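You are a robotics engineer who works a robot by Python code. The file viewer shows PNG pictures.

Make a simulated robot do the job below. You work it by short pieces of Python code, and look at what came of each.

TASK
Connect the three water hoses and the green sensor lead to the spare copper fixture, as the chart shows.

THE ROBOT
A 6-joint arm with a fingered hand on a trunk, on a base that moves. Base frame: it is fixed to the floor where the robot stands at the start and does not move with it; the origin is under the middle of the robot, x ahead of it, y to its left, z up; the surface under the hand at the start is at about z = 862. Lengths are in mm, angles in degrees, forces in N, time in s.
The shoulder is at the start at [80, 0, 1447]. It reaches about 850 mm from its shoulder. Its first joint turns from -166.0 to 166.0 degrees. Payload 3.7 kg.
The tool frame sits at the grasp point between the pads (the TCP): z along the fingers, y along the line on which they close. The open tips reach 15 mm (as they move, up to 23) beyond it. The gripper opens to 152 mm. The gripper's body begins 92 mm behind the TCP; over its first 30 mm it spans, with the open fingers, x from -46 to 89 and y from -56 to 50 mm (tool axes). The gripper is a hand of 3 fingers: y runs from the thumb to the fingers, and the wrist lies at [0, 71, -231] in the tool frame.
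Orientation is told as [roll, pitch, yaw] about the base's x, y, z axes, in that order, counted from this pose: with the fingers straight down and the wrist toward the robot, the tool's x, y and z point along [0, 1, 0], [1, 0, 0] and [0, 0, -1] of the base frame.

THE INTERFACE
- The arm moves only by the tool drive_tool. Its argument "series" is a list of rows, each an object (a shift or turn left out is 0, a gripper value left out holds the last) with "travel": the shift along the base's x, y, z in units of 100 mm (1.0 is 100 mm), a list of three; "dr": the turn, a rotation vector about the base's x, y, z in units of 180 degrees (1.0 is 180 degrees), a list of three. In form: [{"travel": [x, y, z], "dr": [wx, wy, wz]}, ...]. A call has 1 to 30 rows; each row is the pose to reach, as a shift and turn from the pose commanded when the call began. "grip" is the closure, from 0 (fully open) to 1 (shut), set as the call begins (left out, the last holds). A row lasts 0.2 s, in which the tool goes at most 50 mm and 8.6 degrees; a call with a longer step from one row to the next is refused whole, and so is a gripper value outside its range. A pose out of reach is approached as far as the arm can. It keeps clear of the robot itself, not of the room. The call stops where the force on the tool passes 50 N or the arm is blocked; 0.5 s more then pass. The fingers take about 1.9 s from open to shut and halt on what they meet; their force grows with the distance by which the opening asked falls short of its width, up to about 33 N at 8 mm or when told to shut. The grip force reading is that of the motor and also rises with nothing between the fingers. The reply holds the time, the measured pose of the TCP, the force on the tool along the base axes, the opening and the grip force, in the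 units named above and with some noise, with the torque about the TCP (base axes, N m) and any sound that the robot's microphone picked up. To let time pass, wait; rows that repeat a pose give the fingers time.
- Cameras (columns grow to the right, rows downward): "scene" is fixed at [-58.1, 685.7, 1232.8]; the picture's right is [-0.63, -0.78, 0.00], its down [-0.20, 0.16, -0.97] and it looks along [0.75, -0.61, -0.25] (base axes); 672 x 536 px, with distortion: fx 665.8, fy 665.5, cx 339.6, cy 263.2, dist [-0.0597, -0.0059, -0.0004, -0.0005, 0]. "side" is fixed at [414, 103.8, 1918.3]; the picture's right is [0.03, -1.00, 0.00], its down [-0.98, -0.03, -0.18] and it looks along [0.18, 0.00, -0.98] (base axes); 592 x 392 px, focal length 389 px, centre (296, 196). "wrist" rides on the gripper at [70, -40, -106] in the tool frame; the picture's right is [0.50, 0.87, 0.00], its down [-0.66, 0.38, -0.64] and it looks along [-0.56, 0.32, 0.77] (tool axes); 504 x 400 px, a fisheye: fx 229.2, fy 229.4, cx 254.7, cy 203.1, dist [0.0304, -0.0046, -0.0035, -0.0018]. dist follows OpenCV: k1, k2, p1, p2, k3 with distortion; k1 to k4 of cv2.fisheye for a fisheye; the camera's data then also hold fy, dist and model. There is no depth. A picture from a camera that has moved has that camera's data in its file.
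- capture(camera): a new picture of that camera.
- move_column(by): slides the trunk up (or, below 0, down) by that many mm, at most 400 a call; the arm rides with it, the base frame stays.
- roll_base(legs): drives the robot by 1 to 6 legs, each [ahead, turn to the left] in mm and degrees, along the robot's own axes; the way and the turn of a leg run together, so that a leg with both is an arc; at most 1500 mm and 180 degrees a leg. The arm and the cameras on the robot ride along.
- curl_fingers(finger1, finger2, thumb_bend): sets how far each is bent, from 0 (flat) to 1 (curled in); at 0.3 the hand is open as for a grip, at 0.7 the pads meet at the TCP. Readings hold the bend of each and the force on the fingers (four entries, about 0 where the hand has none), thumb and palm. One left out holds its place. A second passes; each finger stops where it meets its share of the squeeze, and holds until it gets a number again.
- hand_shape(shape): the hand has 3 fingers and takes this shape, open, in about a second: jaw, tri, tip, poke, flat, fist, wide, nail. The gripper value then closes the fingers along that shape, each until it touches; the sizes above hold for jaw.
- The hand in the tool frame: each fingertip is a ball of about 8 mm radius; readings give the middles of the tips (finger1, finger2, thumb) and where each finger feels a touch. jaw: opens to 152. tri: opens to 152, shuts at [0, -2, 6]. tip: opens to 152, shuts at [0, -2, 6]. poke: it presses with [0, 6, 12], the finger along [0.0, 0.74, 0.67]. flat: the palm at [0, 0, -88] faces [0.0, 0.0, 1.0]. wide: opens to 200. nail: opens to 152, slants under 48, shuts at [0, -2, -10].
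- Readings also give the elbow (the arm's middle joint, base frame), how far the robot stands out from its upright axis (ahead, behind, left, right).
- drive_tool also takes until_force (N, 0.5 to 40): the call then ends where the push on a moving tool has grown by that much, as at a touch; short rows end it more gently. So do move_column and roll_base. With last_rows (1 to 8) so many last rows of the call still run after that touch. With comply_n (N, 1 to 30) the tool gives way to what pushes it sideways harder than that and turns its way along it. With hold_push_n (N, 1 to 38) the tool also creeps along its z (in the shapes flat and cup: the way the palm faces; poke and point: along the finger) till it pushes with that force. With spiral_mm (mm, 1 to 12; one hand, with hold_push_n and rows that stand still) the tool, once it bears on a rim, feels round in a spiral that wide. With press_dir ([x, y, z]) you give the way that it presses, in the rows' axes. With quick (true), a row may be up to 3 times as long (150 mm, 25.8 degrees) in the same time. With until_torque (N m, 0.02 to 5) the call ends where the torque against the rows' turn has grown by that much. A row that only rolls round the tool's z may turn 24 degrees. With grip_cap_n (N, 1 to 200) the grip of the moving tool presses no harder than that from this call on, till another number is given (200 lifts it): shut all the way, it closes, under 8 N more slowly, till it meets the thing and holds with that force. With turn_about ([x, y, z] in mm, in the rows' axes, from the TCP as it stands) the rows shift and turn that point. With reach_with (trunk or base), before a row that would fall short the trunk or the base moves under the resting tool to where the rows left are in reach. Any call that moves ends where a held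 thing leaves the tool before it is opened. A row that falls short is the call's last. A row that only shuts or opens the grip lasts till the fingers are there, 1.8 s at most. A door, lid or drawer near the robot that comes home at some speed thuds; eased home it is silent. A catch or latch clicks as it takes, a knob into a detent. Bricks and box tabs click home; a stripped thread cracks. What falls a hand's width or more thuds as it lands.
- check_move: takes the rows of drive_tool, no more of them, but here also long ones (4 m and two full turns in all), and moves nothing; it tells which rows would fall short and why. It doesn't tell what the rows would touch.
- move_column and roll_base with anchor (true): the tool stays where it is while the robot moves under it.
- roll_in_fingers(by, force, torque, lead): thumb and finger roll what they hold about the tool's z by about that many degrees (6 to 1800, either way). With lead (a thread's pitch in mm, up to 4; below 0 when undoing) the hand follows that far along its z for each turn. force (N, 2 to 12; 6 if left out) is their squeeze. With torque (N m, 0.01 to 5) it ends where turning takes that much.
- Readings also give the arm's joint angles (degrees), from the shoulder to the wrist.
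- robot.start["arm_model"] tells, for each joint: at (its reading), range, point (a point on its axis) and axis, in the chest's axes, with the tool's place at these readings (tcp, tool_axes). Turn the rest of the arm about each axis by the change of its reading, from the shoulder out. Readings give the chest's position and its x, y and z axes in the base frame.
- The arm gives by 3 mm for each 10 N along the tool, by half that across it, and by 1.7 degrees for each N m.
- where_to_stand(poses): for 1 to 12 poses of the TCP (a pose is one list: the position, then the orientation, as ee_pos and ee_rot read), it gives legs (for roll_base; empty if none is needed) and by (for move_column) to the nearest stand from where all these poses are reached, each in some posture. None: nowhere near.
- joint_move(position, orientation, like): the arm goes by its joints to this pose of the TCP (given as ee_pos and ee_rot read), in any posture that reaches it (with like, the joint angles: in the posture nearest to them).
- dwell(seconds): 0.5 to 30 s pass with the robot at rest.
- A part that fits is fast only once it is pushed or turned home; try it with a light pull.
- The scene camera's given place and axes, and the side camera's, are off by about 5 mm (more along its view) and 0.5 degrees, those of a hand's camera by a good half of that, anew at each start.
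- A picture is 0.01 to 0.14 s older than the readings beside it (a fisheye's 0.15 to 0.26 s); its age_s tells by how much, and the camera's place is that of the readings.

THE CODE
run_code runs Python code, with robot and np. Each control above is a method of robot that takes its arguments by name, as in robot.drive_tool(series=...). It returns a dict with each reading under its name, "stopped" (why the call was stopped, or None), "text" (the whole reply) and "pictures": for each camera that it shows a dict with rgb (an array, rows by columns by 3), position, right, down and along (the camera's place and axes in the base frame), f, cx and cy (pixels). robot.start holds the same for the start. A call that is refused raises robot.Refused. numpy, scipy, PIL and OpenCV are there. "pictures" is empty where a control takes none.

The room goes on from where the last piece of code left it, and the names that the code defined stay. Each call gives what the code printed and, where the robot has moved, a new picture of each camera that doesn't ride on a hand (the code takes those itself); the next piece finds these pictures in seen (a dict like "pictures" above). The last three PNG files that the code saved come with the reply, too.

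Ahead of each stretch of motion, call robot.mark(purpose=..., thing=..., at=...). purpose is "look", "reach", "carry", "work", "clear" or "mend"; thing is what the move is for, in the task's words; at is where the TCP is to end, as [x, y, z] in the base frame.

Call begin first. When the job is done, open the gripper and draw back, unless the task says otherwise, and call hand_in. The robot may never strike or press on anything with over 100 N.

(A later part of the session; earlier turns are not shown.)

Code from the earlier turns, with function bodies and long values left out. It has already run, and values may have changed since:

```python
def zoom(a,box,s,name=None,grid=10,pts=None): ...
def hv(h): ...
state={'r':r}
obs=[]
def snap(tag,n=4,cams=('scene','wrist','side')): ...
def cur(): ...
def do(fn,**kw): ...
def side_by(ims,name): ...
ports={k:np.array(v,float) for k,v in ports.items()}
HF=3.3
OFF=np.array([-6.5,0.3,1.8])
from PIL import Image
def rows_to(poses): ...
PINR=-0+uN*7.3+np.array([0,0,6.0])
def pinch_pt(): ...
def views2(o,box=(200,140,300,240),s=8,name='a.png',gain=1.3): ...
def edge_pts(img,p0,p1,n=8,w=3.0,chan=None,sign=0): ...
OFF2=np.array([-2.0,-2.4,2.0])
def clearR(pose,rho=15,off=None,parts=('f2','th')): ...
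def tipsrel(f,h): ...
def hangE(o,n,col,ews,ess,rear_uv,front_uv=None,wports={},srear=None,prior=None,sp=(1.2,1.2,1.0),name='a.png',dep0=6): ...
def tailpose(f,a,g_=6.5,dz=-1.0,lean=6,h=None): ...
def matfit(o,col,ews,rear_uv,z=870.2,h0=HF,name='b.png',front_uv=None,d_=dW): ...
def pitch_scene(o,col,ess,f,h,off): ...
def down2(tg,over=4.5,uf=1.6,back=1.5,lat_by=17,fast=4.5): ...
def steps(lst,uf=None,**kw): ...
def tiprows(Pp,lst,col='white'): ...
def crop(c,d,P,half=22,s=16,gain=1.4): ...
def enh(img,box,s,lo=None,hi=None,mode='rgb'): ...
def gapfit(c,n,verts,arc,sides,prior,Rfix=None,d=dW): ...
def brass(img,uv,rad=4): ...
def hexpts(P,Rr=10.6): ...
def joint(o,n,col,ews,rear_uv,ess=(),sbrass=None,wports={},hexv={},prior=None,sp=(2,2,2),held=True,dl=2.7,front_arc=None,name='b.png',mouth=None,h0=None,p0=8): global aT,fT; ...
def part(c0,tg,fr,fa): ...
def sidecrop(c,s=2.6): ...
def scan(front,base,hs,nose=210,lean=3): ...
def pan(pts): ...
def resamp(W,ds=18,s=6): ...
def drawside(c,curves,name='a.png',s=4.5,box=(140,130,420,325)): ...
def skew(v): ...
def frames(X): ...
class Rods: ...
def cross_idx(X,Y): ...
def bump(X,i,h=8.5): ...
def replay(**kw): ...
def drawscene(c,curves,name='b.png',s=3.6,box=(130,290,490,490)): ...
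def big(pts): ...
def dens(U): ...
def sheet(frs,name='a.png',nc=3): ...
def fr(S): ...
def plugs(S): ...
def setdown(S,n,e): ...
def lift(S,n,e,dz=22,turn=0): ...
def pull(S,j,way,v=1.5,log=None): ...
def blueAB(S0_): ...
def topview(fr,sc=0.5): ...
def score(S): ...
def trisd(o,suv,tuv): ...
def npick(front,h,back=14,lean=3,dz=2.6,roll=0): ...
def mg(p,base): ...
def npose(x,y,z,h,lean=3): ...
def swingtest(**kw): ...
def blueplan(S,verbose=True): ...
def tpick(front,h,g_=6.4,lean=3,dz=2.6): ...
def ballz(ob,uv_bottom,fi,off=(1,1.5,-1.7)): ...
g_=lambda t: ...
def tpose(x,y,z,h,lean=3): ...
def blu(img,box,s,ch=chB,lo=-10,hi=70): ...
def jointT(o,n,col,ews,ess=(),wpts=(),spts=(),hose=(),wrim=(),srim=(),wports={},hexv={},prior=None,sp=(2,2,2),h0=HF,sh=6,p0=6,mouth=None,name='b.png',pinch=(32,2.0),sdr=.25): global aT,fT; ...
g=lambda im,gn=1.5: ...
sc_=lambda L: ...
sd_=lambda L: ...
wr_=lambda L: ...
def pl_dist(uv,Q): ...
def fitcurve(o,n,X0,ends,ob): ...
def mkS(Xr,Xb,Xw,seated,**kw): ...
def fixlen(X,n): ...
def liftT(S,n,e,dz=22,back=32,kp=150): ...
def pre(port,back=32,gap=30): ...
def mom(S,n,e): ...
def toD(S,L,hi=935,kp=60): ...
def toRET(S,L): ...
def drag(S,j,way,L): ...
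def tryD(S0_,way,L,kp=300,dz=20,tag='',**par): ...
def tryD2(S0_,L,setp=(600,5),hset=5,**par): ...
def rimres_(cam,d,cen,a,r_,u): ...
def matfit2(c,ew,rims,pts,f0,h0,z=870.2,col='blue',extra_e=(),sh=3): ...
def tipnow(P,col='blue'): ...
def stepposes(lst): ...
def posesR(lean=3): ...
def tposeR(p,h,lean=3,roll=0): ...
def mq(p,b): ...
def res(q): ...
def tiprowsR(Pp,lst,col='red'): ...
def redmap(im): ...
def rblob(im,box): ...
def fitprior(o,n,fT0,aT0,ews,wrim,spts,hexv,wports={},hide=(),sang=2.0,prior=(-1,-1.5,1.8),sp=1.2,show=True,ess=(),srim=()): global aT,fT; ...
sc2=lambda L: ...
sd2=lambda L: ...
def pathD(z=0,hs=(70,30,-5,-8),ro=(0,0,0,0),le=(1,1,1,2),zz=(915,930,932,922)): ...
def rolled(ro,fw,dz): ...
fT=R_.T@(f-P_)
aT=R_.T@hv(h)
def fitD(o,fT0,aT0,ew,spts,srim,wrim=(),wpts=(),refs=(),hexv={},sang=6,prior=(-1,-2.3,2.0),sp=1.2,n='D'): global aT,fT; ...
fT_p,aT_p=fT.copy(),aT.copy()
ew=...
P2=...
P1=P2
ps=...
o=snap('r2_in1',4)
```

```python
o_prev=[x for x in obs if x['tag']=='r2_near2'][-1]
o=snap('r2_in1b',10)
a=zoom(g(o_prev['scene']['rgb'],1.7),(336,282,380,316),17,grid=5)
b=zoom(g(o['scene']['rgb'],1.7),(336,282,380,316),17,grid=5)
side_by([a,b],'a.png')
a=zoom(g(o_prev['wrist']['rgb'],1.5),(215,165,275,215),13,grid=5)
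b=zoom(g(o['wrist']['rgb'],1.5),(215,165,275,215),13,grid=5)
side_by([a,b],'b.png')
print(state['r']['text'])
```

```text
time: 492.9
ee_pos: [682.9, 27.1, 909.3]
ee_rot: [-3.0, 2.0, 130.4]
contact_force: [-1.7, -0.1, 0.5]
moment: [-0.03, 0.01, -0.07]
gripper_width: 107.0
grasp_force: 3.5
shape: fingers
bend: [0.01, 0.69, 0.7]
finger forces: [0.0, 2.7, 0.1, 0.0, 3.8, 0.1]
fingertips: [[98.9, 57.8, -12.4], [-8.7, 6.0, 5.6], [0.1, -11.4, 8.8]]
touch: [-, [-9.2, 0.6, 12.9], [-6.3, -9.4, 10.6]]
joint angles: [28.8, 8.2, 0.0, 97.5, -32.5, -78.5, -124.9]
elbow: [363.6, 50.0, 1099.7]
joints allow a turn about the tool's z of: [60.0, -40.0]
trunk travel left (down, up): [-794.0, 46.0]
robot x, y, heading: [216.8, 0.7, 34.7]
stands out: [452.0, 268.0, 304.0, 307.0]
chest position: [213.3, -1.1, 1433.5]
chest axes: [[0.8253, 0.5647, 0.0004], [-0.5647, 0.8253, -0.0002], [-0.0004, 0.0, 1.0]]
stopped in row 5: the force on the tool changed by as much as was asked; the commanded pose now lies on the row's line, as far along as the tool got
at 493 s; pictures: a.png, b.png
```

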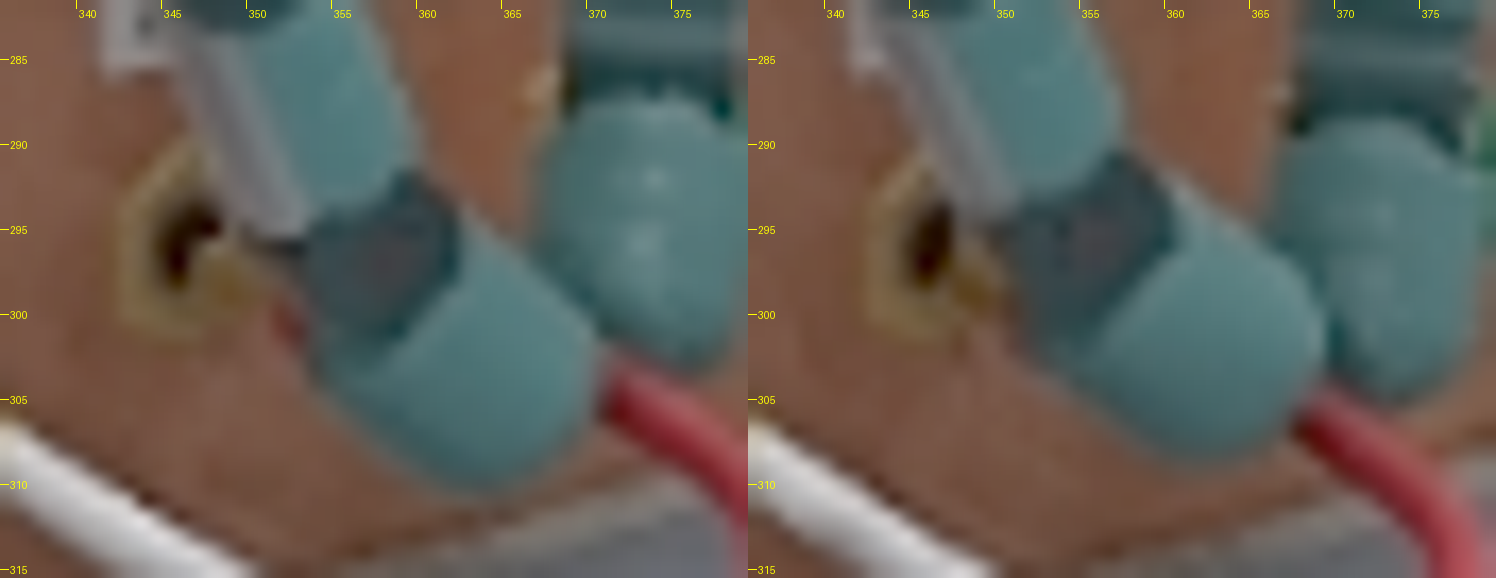

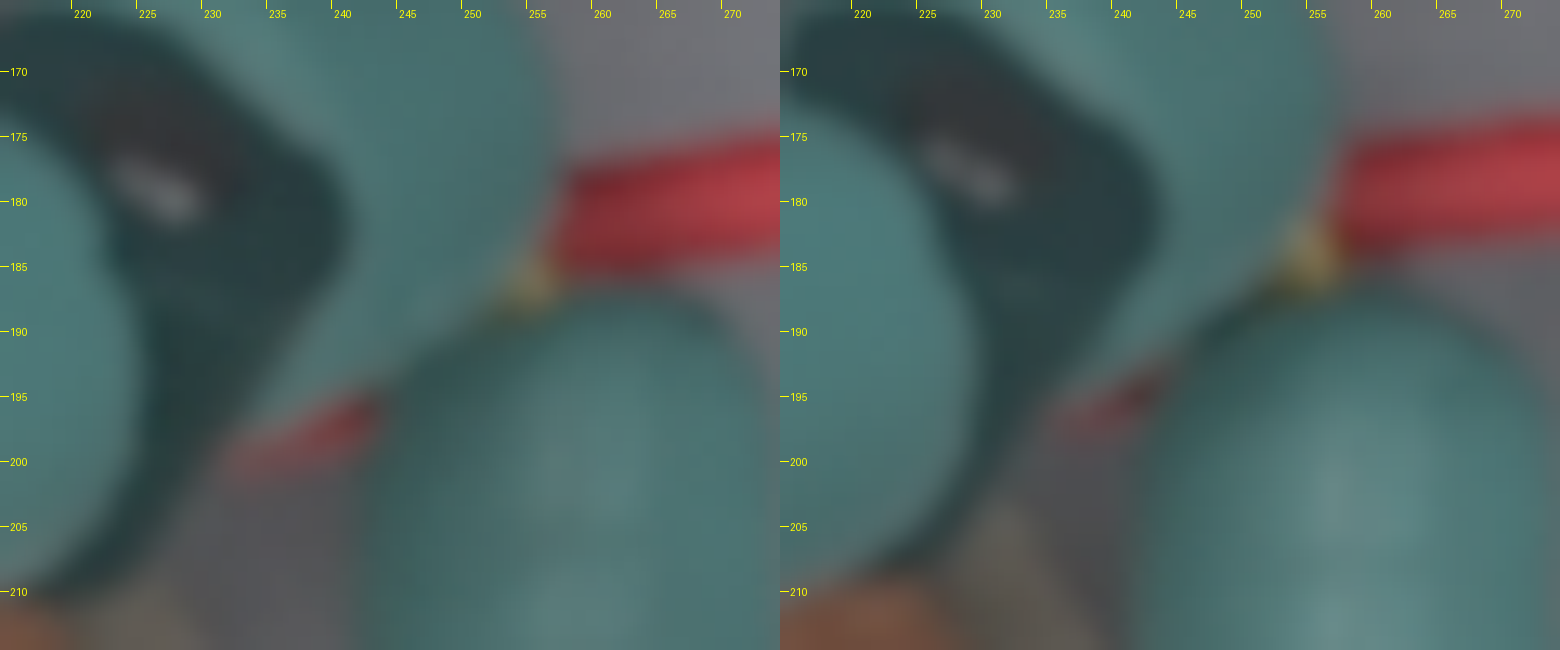

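```python
print([(i,x['tag']) for i,x in enumerate(obs)][-25:])
o_free=obs[-8]
ims=[]
for x in [obs[-9],o_prev,o]:
    ims.append(zoom(g(x['scene']['rgb'],2.0),(339,287,359,306),27,grid=2))
side_by(ims,'a.png')
for x in [obs[-9],o_prev,o]:
    print(x['tag']); A=x['scene']['rgb'].astype(int)
    for y in range(292,303):
        print(y,' '.join('%3d/%3d/%3d'%tuple(A[y,xx]) for xx in range(344,354)))
```

```text
[(216, 'r1_pre'), (217, 'r1_near'), (218, 'r1_in'), (219, 'r1_push1'), (220, 'r1_open'), (221, 'r1_tail'), (222, 'r1_push2'), (223, 'r1_push3'), (224, 'r1_pull'), (225, 'r1_done'), (226, 'r2_low'), (227, 'r2_down'), (228, 'r2_closed'), (229, 'r2_reopen'), (230, 'r2_free'), (231, 'r2_free2'), (232, 'r2_closed2'), (233, 'r2_mid'), (234, 'r2_pre'), (235, 'r2_pre'), (236, 'r2_pre2'), (237, 'r2_near'), (238, 'r2_near2'), (239, 'r2_in1'), (240, 'r2_in1b')]
r2_closed2
292 103/ 75/ 47 112/ 89/ 59  84/ 65/ 37  84/ 68/ 40  88/ 70/ 41  94/ 74/ 43  96/ 72/ 43  94/ 64/ 41  94/ 59/ 40  94/ 57/ 40
293 112/ 90/ 61  88/ 70/ 45  77/ 63/ 44  66/ 53/ 38  73/ 59/ 40  86/ 69/ 43  94/ 72/ 44  92/ 64/ 40  92/ 58/ 38  94/ 57/ 40
294  88/ 70/ 44  67/ 55/ 38  41/ 34/ 25  26/ 19/ 14  39/ 29/ 19  88/ 72/ 52  94/ 72/ 46  92/ 64/ 40  92/ 58/ 38  94/ 58/ 40
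295  84/ 70/ 48  52/ 44/ 33  16/ 12/ 10  16/ 14/ 14  14/  7/  1  90/ 75/ 58  94/ 73/ 48  93/ 65/ 41  92/ 58/ 38  94/ 57/ 40
296  78/ 65/ 44  38/ 31/ 22  14/ 13/ 12  16/ 14/ 14  18/ 10/  4  86/ 71/ 53  96/ 74/ 49  93/ 65/ 42  94/ 59/ 40  95/ 58/ 41
297  82/ 68/ 47  44/ 36/ 26  14/ 10/  8  14/ 10/  8  54/ 44/ 34  86/ 70/ 50  95/ 72/ 47  93/ 64/ 41  93/ 58/ 39  96/ 58/ 41
298  82/ 66/ 42  56/ 44/ 30  34/ 25/ 17  45/ 36/ 26  89/ 76/ 58  94/ 76/ 51  93/ 68/ 42  93/ 61/ 40  93/ 57/ 38  95/ 58/ 40
299  88/ 70/ 42  86/ 71/ 47  79/ 65/ 45  86/ 72/ 51  93/ 75/ 51  90/ 67/ 42  91/ 62/ 39  94/ 60/ 40  94/ 57/ 39  94/ 56/ 39
300  93/ 72/ 42  90/ 72/ 42  88/ 70/ 42  90/ 71/ 44  89/ 65/ 40  90/ 60/ 38  93/ 59/ 39  96/ 58/ 41  95/ 57/ 40  94/ 56/ 40
301  83/ 56/ 30  89/ 65/ 37  94/ 72/ 43  91/ 67/ 40  88/ 58/ 35  93/ 58/ 39  98/ 60/ 44  96/ 58/ 42  95/ 56/ 40  94/ 56/ 39
302  86/ 52/ 32  82/ 51/ 29  83/ 53/ 31  86/ 54/ 33  91/ 56/ 38  96/ 59/ 42  98/ 60/ 43  97/ 58/ 42  95/ 56/ 40  93/ 54/ 38
r2_near2
292  73/ 49/ 28  84/ 64/ 42  60/ 44/ 24  56/ 44/ 28  67/ 58/ 48  64/ 58/ 56  58/ 56/ 58  62/ 64/ 66  67/ 77/ 80  51/ 70/ 73
293  80/ 60/ 38  60/ 44/ 26  48/ 35/ 22  38/ 27/ 18  46/ 36/ 30  62/ 55/ 52  65/ 61/ 62  60/ 61/ 63  67/ 72/ 75  64/ 77/ 80
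294  64/ 46/ 25  44/ 31/ 17  26/ 16/  9  14/  6/  1  22/ 14/ 10  52/ 44/ 41  65/ 60/ 59  63/ 62/ 63  64/ 67/ 69  70/ 79/ 82
295  62/ 45/ 27  30/ 19/  9  11/  4/  0   9/  2/  0  10/  1/  0  53/ 44/ 36  39/ 33/ 29  56/ 53/ 52  65/ 65/ 66  61/ 66/ 68
296  58/ 42/ 25  22/ 11/  2   9/  1/  0  28/ 18/ 10  65/ 52/ 38  63/ 50/ 36  40/ 30/ 22  27/ 22/ 17  17/ 15/ 14  10/ 13/ 14
297  57/ 42/ 25  26/ 15/  6   8/  0/  0  43/ 30/ 18  57/ 41/ 22  59/ 42/ 23  57/ 44/ 29  44/ 34/ 26  31/ 26/ 22  20/ 21/ 20
298  58/ 42/ 23  36/ 23/ 11  21/  9/  0  46/ 32/ 16  54/ 36/ 16  55/ 36/ 14  58/ 40/ 22  56/ 40/ 27  47/ 35/ 29  30/ 26/ 24
299  64/ 46/ 24  54/ 39/ 22  46/ 32/ 17  55/ 39/ 22  56/ 37/ 17  54/ 32/ 12  56/ 35/ 16  58/ 35/ 21  52/ 30/ 22  45/ 33/ 30
300  70/ 51/ 28  63/ 47/ 25  56/ 40/ 20  54/ 38/ 19  58/ 38/ 20  60/ 38/ 20  62/ 36/ 20  66/ 37/ 25  51/ 21/ 14  46/ 26/ 24
301  64/ 41/ 22  65/ 45/ 25  64/ 45/ 26  63/ 43/ 26  58/ 34/ 20  59/ 34/ 20  66/ 38/ 26  71/ 40/ 30  56/ 22/ 16  39/ 16/ 14
302  62/ 35/ 21  59/ 34/ 18  59/ 34/ 18  60/ 36/ 21  58/ 32/ 20  60/ 33/ 22  67/ 38/ 27  72/ 41/ 31  68/ 36/ 29  46/ 25/ 22
r2_in1b
292  76/ 51/ 32  83/ 63/ 43  56/ 43/ 29  66/ 59/ 53  59/ 58/ 57  57/ 60/ 61  61/ 70/ 72  50/ 67/ 69  41/ 65/ 67  41/ 67/ 69
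293  84/ 62/ 41  64/ 47/ 29  51/ 38/ 27  45/ 38/ 34  60/ 58/ 57  55/ 56/ 57  59/ 64/ 65  52/ 63/ 65  31/ 48/ 50  29/ 48/ 51
294  64/ 45/ 25  48/ 33/ 20  28/ 18/ 11  14/  8/  5  43/ 40/ 38  46/ 45/ 44  45/ 47/ 46  33/ 40/ 41  17/ 29/ 31  15/ 28/ 30
295  61/ 44/ 26  37/ 25/ 15  12/  4/  0  10/  3/  0  42/ 35/ 30  38/ 33/ 29  24/ 23/ 21  18/ 22/ 22  19/ 29/ 30  20/ 30/ 32
296  59/ 42/ 26  26/ 15/  6  11/  3/  0  12/  3/  0  50/ 38/ 28  54/ 43/ 33  29/ 23/ 17  24/ 25/ 24  20/ 29/ 30  20/ 29/ 32
297  60/ 43/ 26  29/ 17/  7  10/  0/  0  22/ 10/  0  50/ 35/ 19  58/ 42/ 26  48/ 37/ 26  28/ 26/ 22  21/ 28/ 28  19/ 29/ 31
298  60/ 42/ 23  37/ 23/ 10  23/ 10/  0  39/ 24/ 11  45/ 27/ 10  50/ 32/ 13  55/ 40/ 26  36/ 30/ 23  24/ 28/ 27  20/ 29/ 31
299  68/ 48/ 26  59/ 42/ 24  50/ 35/ 19  56/ 40/ 24  46/ 27/  9  45/ 25/  7  46/ 28/ 13  34/ 23/ 15  25/ 26/ 24  20/ 28/ 30
300  71/ 50/ 27  66/ 48/ 25  58/ 41/ 20  57/ 40/ 21  60/ 40/ 23  52/ 30/ 14  50/ 29/ 17  35/ 21/ 14  27/ 25/ 23  19/ 27/ 28
301  65/ 41/ 21  68/ 46/ 25  66/ 46/ 26  61/ 40/ 23  54/ 32/ 17  66/ 41/ 28  62/ 38/ 28  44/ 27/ 21  28/ 25/ 24  20/ 29/ 29
302  62/ 35/ 21  61/ 35/ 19  61/ 36/ 20  59/ 35/ 21  52/ 27/ 15  66/ 39/ 28  69/ 43/ 34  48/ 28/ 23  34/ 27/ 26  25/ 32/ 32
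at 493 s; pictures: a.png
```

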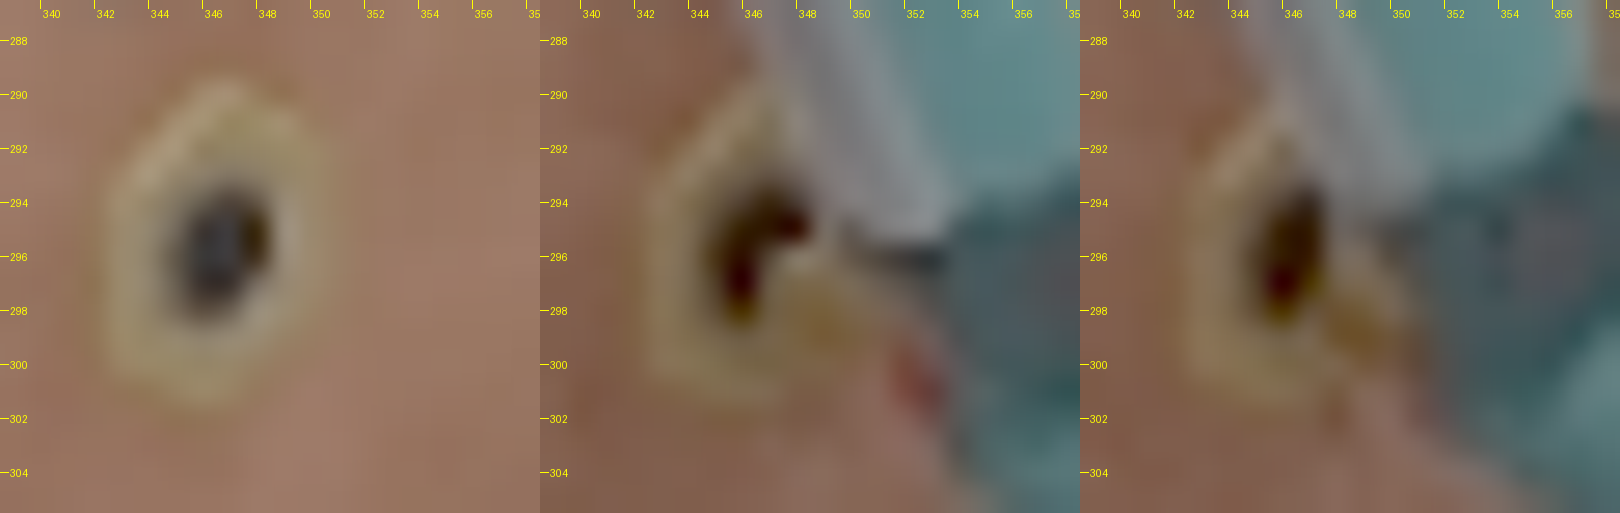

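```python
print(clearR(cur(),rho=8))
for x in obs[-30:]:
    r_=x['r']; print(x['tag'],r_.get('ee_pos'),r_.get('ee_rot'),r_.get('contact_force'),r_.get('bend'),r_.get('finger forces'),r_.get('fingertips')[1:],r_.get('touch'))
Image.fromarray(g(o['wrist']['rgb'],1.4)).resize((1512,1200),Image.BICUBIC).save('a.png')
Image.fromarray(g(o_prev['wrist']['rgb'],1.4)).resize((1512,1200),Image.BICUBIC).save('b.png')
```

```text
{'f2': 30.6, 'th': 21.2}
r1_down [581.7, 384.3, 877.2] [-0.6, 0.7, -149.1] [-0.5, -0.5, 0.1] [0.01, 0.63, 0.63] [0.1, 0.1, 0.0, 0.0, 0.0, 0.1] [[-19.2, 11.0, 5.9], [0.0, -21.6, 6.8]] None
r1_down2 [581.9, 387.3, 879.7] [-0.6, 0.7, -149.1] [-0.6, -0.3, 0.4] [0.01, 0.63, 0.63] [0.1, 0.0, 0.0, 0.0, 0.0, 0.1] [[-19.2, 11.0, 5.9], [0.0, -21.6, 6.8]] None
r1_closed [583.6, 386.5, 878.2] [-0.7, 0.7, -149.1] [-1.2, 0.5, 0.5] [0.01, 0.68, 0.69] [0.0, 6.7, 0.1, 0.0, 6.2, 0.0] [[-9.8, 5.5, 7.2], [0.2, -11.0, 6.5]] [None, [-8.2, 0.0, 9.0], [-2.9, -7.5, 8.9]]
r1_swing [640.1, 441.6, 906.7] [-11.0, -12.1, 144.4] [0.6, -0.8, -0.3] [0.01, 0.69, 0.7] [0.0, 7.2, 0.1, 0.0, 7.7, 0.0] [[-9.1, 5.7, 5.8], [-0.3, -10.0, 7.5]] [None, [-9.4, -0.3, 8.6], [-2.1, -5.5, 10.1]]
r1_pre [646.0, 414.8, 908.0] [-15.1, -14.8, 118.9] [-0.3, -0.6, -0.5] [0.01, 0.69, 0.7] [0.0, 7.2, 0.0, 0.1, 7.5, 0.1] [[-9.1, 5.7, 5.8], [-0.3, -10.0, 7.5]] [None, [-8.6, 0.1, 10.0], [-2.4, -5.1, 10.1]]
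r1_pre [646.0, 414.8, 908.0] [-15.1, -14.8, 118.9] [-0.3, -0.6, -0.5] [0.01, 0.69, 0.7] [0.0, 7.2, 0.0, 0.1, 7.5, 0.1] [[-9.1, 5.7, 5.8], [-0.3, -10.0, 7.5]] [None, [-8.6, 0.1, 10.0], [-2.4, -5.1, 10.1]]
r1_near [655.8, 414.6, 909.4] [-14.3, -15.1, 117.5] [0.2, 0.3, 0.5] [0.01, 0.69, 0.7] [0.0, 7.4, 0.0, 0.0, 7.8, 0.0] [[-9.1, 5.7, 5.8], [-0.3, -10.0, 7.5]] [None, [-8.6, -0.2, 9.5], [-2.1, -5.0, 10.1]]
r1_in [662.8, 415.6, 911.3] [-13.3, -15.6, 116.4] [-1.7, -1.1, -0.8] [0.01, 0.69, 0.7] [0.0, 8.0, 0.0, 0.1, 8.1, 0.0] [[-9.1, 5.7, 5.8], [-0.3, -10.0, 7.5]] [None, [-9.0, 0.0, 9.4], [-2.2, -4.9, 10.3]]
r1_push1 [671.2, 418.8, 912.8] [-12.9, -15.6, 116.5] [-7.0, -4.8, 4.0] [0.01, 0.7, 0.7] [0.0, 4.4, 0.0, 0.1, 8.8, 0.0] [[-8.0, 4.8, 4.9], [0.0, -8.2, 8.0]] [None, [-8.3, 0.0, 13.9], [-1.6, -5.7, 12.1]]
r1_open [671.8, 417.1, 911.5] [-13.4, -15.6, 116.3] [0.4, 0.8, 0.4] [0.01, 0.64, 0.64] [0.0, 0.0, 0.0, 0.0, 0.0, 0.0] [[-17.6, 9.5, 5.4], [-0.4, -21.2, 5.6]] None
r1_tail [667.7, 414.5, 903.2] [-13.7, -13.5, 123.9] [-0.6, 0.3, -0.9] [0.01, 0.64, 0.64] [0.0, 0.0, 0.0, 0.0, 0.1, 0.0] [[-16.4, 9.9, 5.8], [-0.4, -21.2, 5.6]] None
r1_push2 [670.3, 416.3, 905.3] [-12.9, -13.8, 124.2] [-12.2, -0.3, -0.7] [0.01, 0.68, 0.69] [0.1, 7.3, 0.1, 0.0, 5.5, 0.0] [[-10.9, 5.6, 6.8], [-0.3, -11.4, 5.7]] [None, [-10.8, 0.7, 6.5], [-3.3, -5.8, 7.2]]
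r1_push3 [677.6, 418.4, 903.2] [-12.8, -13.9, 124.2] [-16.9, -1.6, 1.9] [0.01, 0.68, 0.68] [0.0, 15.0, 0.1, 0.1, 12.3, 0.0] [[-9.8, 4.8, 7.3], [-0.3, -11.4, 5.7]] [None, [-10.3, 0.9, 7.0], [-3.8, -8.3, 5.7]]
r1_pull [672.7, 416.5, 908.8] [-13.9, -13.6, 123.9] [1.9, -1.0, 1.3] [0.01, 0.67, 0.68] [0.1, 1.8, 0.1, 0.1, 2.3, 0.0] [[-11.1, 5.7, 8.1], [-0.3, -11.4, 5.7]] [None, [-8.3, -0.1, 9.8], [-2.8, -6.3, 8.8]]
r1_done [672.0, 417.8, 907.3] [-13.7, -13.7, 124.1] [-0.4, 0.1, -0.2] [0.01, 0.63, 0.62] [0.1, 0.0, 0.0, 0.0, 0.0, 0.0] [[-19.3, 11.4, 5.7], [0.1, -21.7, 5.0]] None
r2_low [486.5, 431.4, 887.2] [-0.8, 0.6, -139.3] [0.4, -0.5, 0.1] [0.01, 0.63, 0.63] [0.1, 0.1, 0.0, 0.0, 0.0, 0.1] [[-19.3, 11.4, 5.7], [0.1, -21.7, 5.0]] None
r2_down [483.5, 432.6, 877.4] [-1.0, 0.7, -138.9] [-0.2, -0.7, 0.7] [0.01, 0.63, 0.63] [0.0, 0.1, 0.1, 0.0, 0.0, 0.0] [[-19.3, 11.4, 5.7], [0.1, -21.7, 5.0]] None
r2_closed [484.9, 432.7, 879.7] [-1.1, 0.7, -138.9] [1.4, 0.4, 3.0] [0.01, 0.67, 0.67] [0.0, 5.5, 0.0, 0.1, 3.6, 0.1] [[-11.0, 5.8, 7.8], [-0.1, -8.2, 3.8]] [None, [-8.1, 4.0, 12.1], [-3.2, -5.6, 6.7]]
r2_reopen [482.4, 433.5, 879.6] [-1.2, 0.7, -138.8] [-2.1, 0.8, 4.5] [0.01, 0.65, 0.66] [0.1, 4.4, 0.1, 0.0, 0.2, 0.0] [[-13.1, 7.0, 8.9], [0.4, -12.8, 4.2]] [None, [-10.2, 10.9, 17.7], None]
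r2_free [483.9, 431.7, 878.4] [-0.9, 0.7, -138.8] [-0.3, -0.3, 0.9] [0.01, 0.66, 0.66] [0.0, 0.3, 0.0, 0.0, 0.0, 0.0] [[-14.0, 8.4, 7.6], [-0.7, -14.2, 6.5]] [None, [-10.1, 10.5, 15.4], None]
r2_free2 [484.2, 432.6, 877.9] [-1.6, -1.0, -138.8] [-0.3, 0.6, 1.0] [0.01, 0.66, 0.66] [0.0, 0.0, 0.0, 0.0, 1.1, 0.0] [[-12.9, 8.2, 5.8], [0.7, -14.2, 6.1]] [None, None, [5.5, -16.9, 15.5]]
r2_closed2 [483.2, 436.1, 879.2] [-1.6, -1.0, -138.8] [0.3, 0.9, 0.3] [0.01, 0.68, 0.68] [0.1, 8.2, 0.0, 0.1, 7.3, 0.1] [[-10.3, 6.7, 6.5], [0.6, -10.3, 5.6]] [None, [-7.7, 1.4, 9.3], [-2.6, -7.2, 8.4]]
r2_mid [569.0, 165.0, 938.0] [-2.7, -3.2, 139.7] [-0.2, 0.5, -0.4] [0.01, 0.68, 0.68] [0.0, 7.9, 0.0, 0.0, 7.6, 0.1] [[-10.3, 6.7, 6.5], [0.5, -11.2, 5.2]] [None, [-7.1, 1.2, 8.3], [-3.5, -7.1, 7.2]]
r2_pre [669.2, 21.5, 907.9] [-1.8, 1.2, 126.8] [-0.7, 0.6, -0.4] [0.01, 0.68, 0.68] [0.0, 7.9, 0.0, 0.0, 7.4, 0.1] [[-10.3, 6.7, 6.5], [0.5, -10.1, 5.1]] [None, [-7.1, 0.9, 8.0], [-5.3, -8.3, 6.3]]
r2_pre [669.2, 21.5, 907.9] [-1.8, 1.2, 126.8] [-0.7, 0.6, -0.4] [0.01, 0.68, 0.68] [0.0, 7.9, 0.0, 0.0, 7.4, 0.1] [[-10.3, 6.7, 6.5], [0.5, -10.1, 5.1]] [None, [-7.1, 0.9, 8.0], [-5.3, -8.3, 6.3]]
r2_pre2 [669.5, 23.8, 909.5] [-1.8, 1.2, 136.7] [-0.5, 1.7, -0.6] [0.01, 0.68, 0.68] [0.1, 7.9, 0.0, 0.1, 7.4, 0.0] [[-10.3, 6.7, 6.5], [0.5, -10.1, 5.1]] [None, [-7.1, 0.5, 8.0], [-4.9, -7.5, 7.1]]
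r2_near [679.8, 25.4, 909.1] [-2.2, 1.5, 133.3] [0.8, 0.3, 0.5] [0.01, 0.68, 0.68] [0.0, 7.7, 0.0, 0.0, 7.2, 0.0] [[-10.3, 6.7, 6.5], [0.5, -10.1, 5.1]] [None, [-7.2, 0.8, 8.7], [-5.2, -8.0, 7.4]]
r2_near2 [679.8, 25.4, 909.1] [-2.2, 1.5, 133.3] [0.8, 0.3, 0.5] [0.01, 0.68, 0.68] [0.0, 7.7, 0.0, 0.0, 7.2, 0.0] [[-10.3, 6.7, 6.5], [0.5, -10.1, 5.1]] [None, [-7.2, 0.8, 8.7], [-5.2, -8.0, 7.4]]
r2_in1 [682.9, 27.1, 909.3] [-3.0, 2.0, 130.4] [-1.7, -0.1, 0.5] [0.01, 0.69, 0.7] [0.0, 2.7, 0.1, 0.0, 3.8, 0.1] [[-8.7, 6.0, 5.6], [0.1, -11.4, 8.8]] [None, [-9.2, 0.6, 12.9], [-6.3, -9.4, 10.6]]
r2_in1b [682.9, 27.1, 909.3] [-3.0, 2.0, 130.4] [-1.7, -0.1, 0.5] [0.01, 0.69, 0.7] [0.0, 2.7, 0.1, 0.0, 3.8, 0.1] [[-8.7, 6.0, 5.6], [0.1, -11.4, 8.8]] [None, [-9.2, 0.6, 12.9], [-6.3, -9.4, 10.6]]
at 493 s; pictures: a.png, b.png
```

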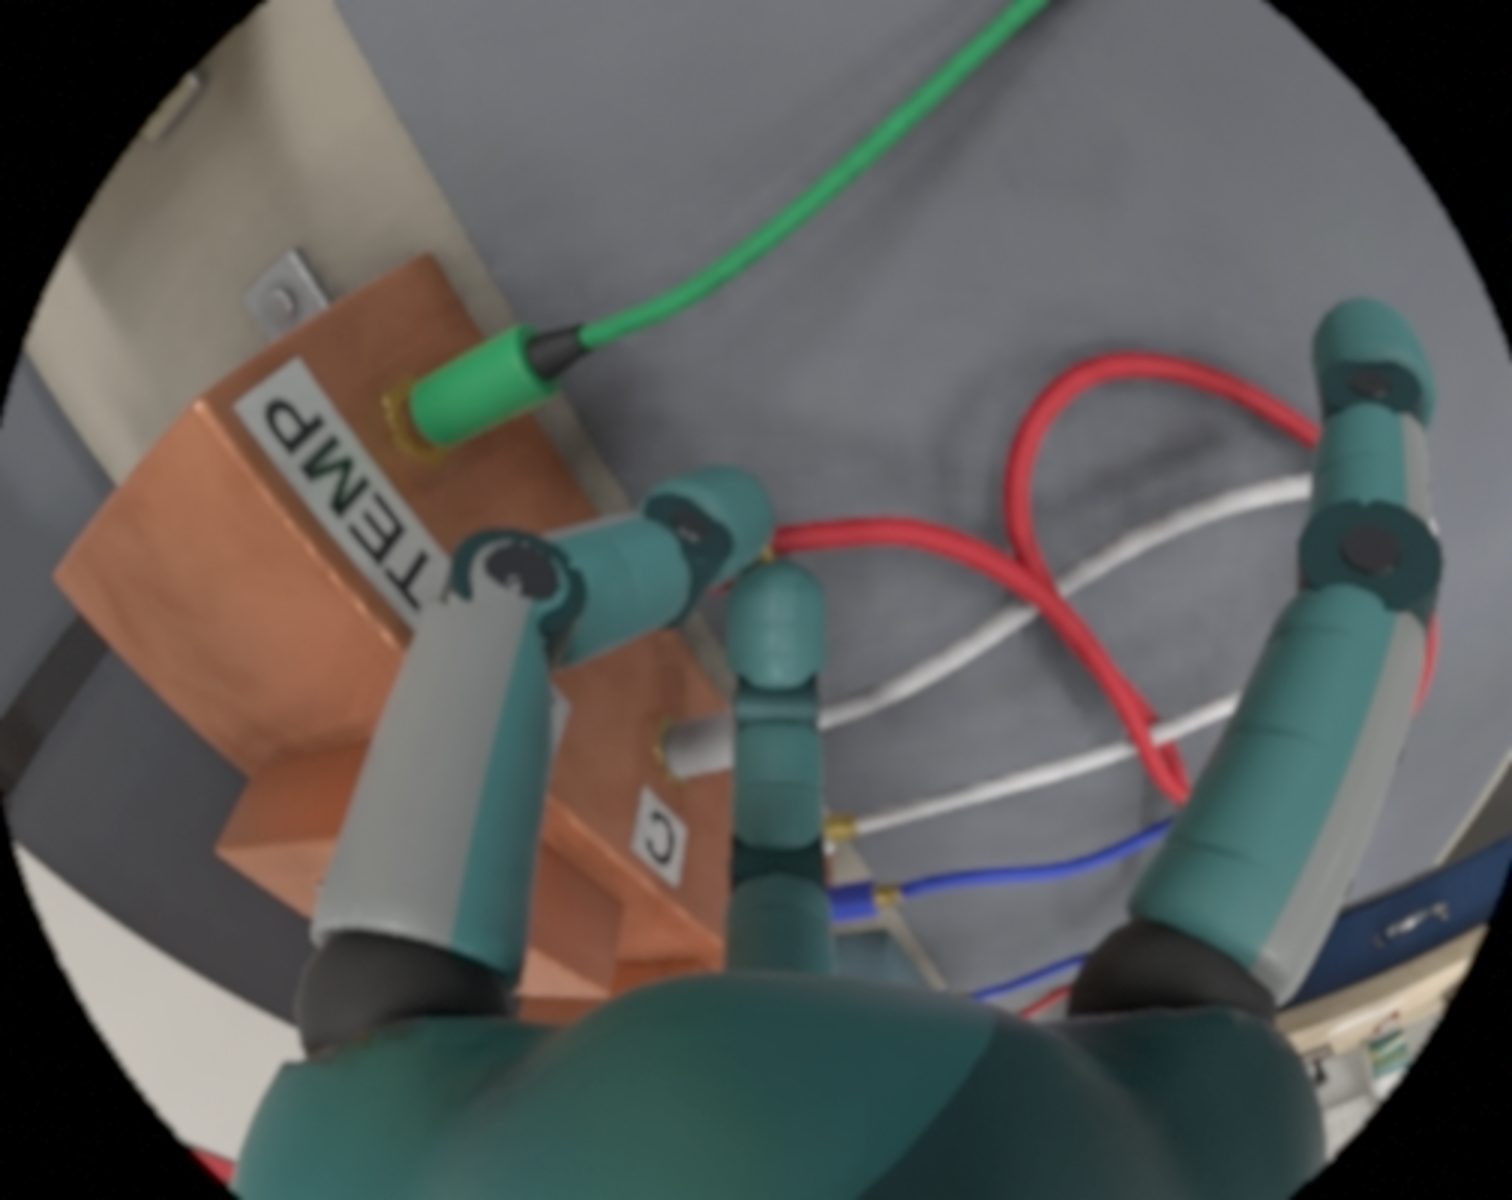

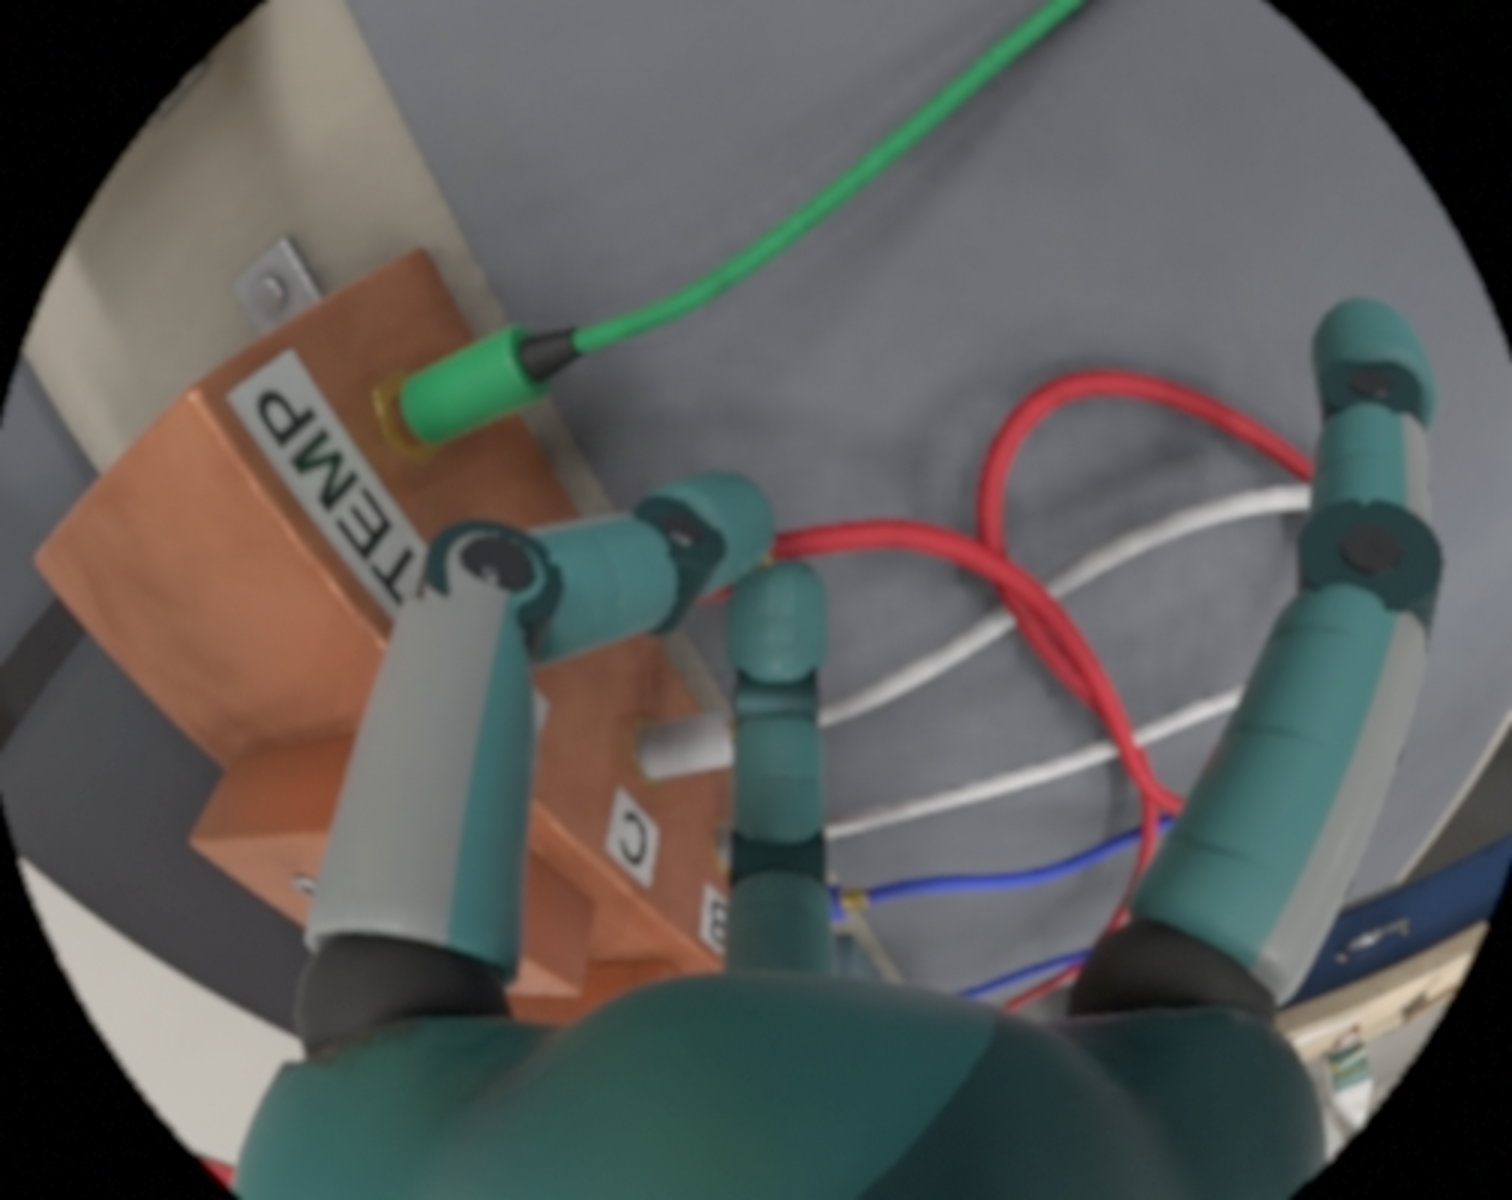

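```python
pose_touch=cur(); o_touch=o
robot.mark(purpose='mend',thing='red hose plug, off the rim of port D',at=(cur()[0]-hv(HF)*5).tolist())
r=steps([(-1.5,0,0),(-3.2,0,0),(-5,0,0)])
o=snap('r2_back',8)
a=zoom(g(o_touch['scene']['rgb'],1.7),(336,282,380,316),17,grid=5)
b=zoom(g(o['scene']['rgb'],1.7),(336,282,380,316),17,grid=5)
side_by([a,b],'a.png')
a=zoom(g(o_touch['wrist']['rgb'],1.5),(215,165,275,215),13,grid=5)
b=zoom(g(o['wrist']['rgb'],1.5),(215,165,275,215),13,grid=5)
side_by([a,b],'b.png')
```

```text
stopped: stopped in row 3: the held thing left the tool; the commanded pose is now the measured one | time=494.3 ee_pos=[680.7, 26.1, 908.9] ee_rot=[-3.2, 2.1, 130.3] contact_force=[-0.5, 1.1, 0.7] moment=[-0.01, -0.04, -0.02] bend=[0.01, 0.69, 0.69] finger forces=[0.1, 0.1, 0.1, 0.0, 0.0, 0.0] fingertips=[[98.9, 57.8, -12.4], [-8.1, 5.0, 5.3], [0.7, -9.8, 5.8]] joint angles=[28.7, 7.5, 0.0, 98.3, -32.5, -78.5, -124.9] robot x, y, heading=[216.9, 0.7, 34.7] chest position=[213.2, -0.6, 1433.1]
  >> joints allow a turn about the tool's z of: [60.0, -40.0]
  >> stopped in row 3: the held thing left the tool; the commanded pose is now the measured one
  tcp [679.1  25.7 911.2] [ -3.1   1.9 130.7]
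at 494 s; pictures: scene, side, a.png, b.png
```

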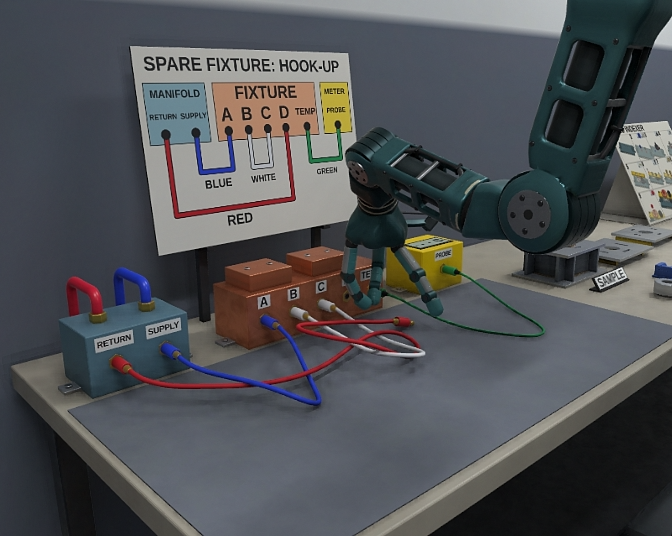

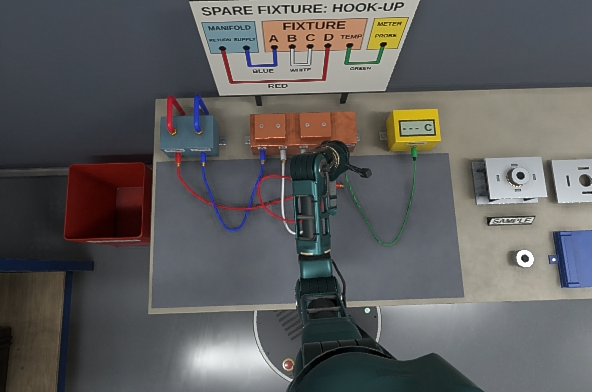

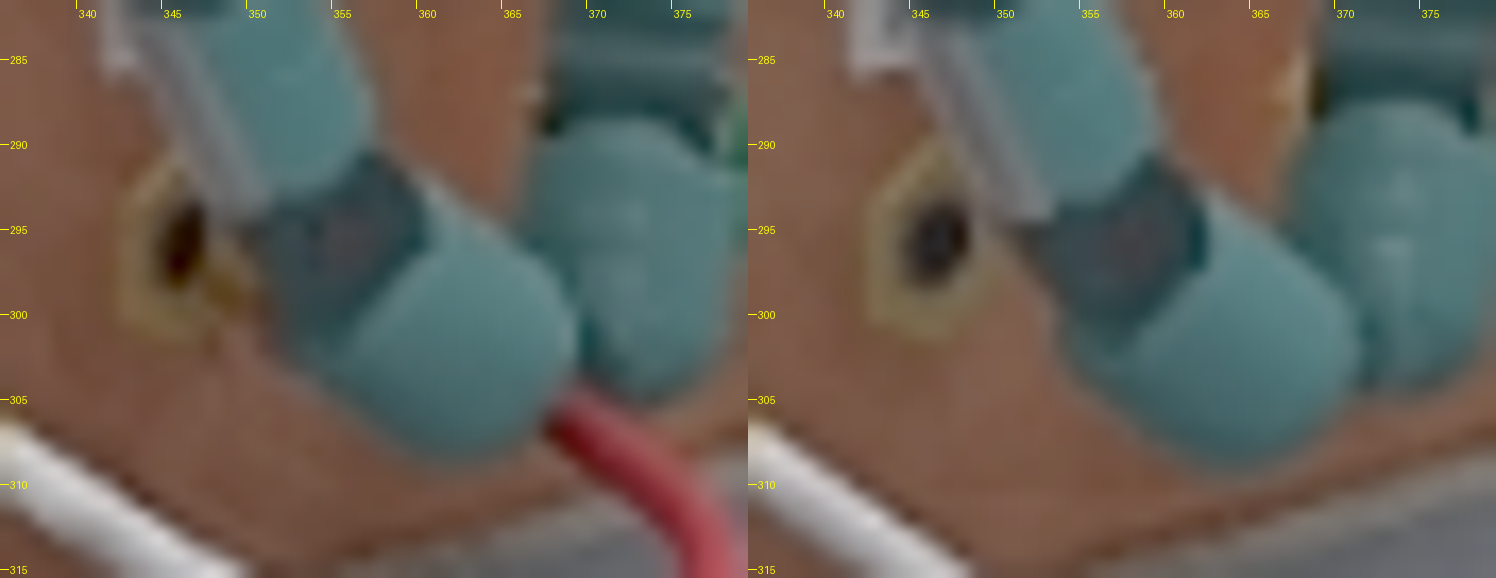

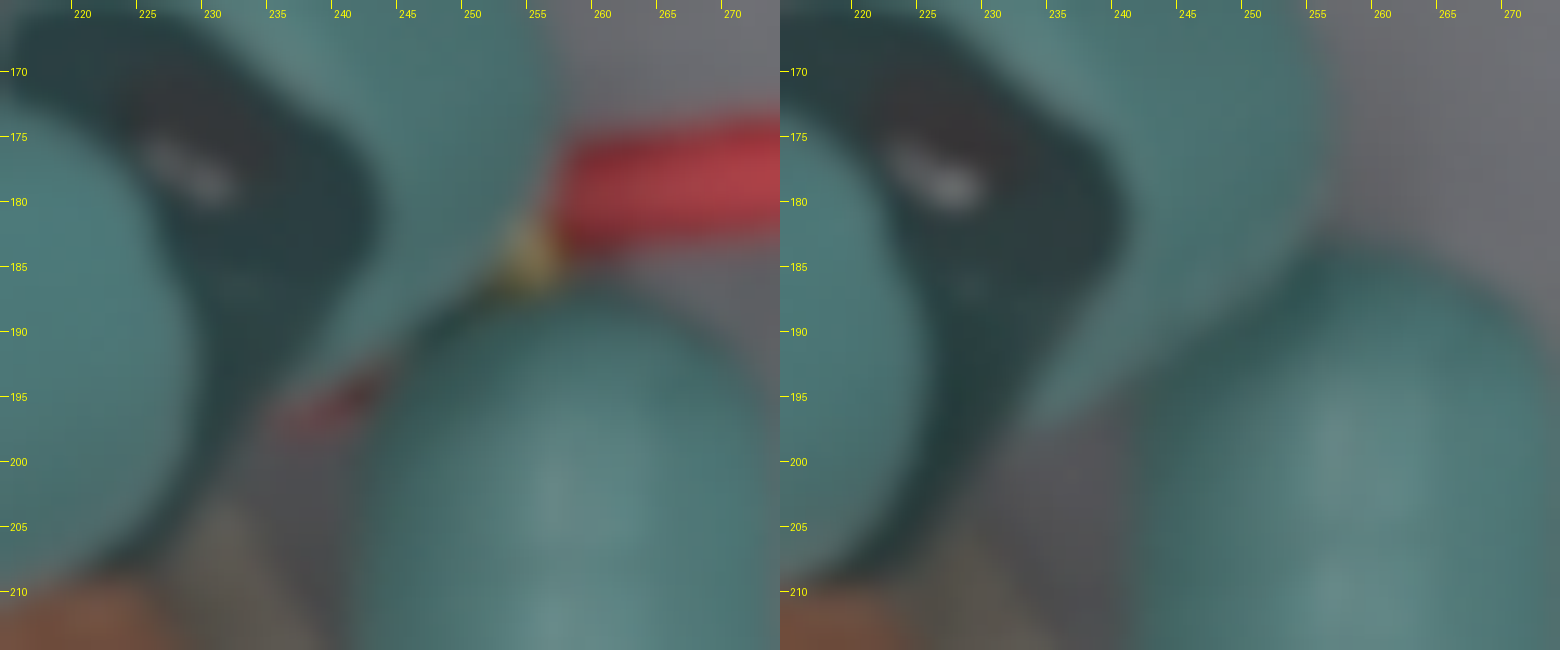

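```python
Image.fromarray(g(o['wrist']['rgb'],1.4)).resize((1512,1200),Image.BICUBIC).save('a.png')
zoom(g(o['scene']['rgb'],1.4),(230,260,470,420),6,'b.png',grid=20)
zoom(g(o['side']['rgb'],1.2),(160,130,400,260),6,'c.png',grid=20)
```

```text
at 494 s; pictures: a.png, b.png, c.png
```

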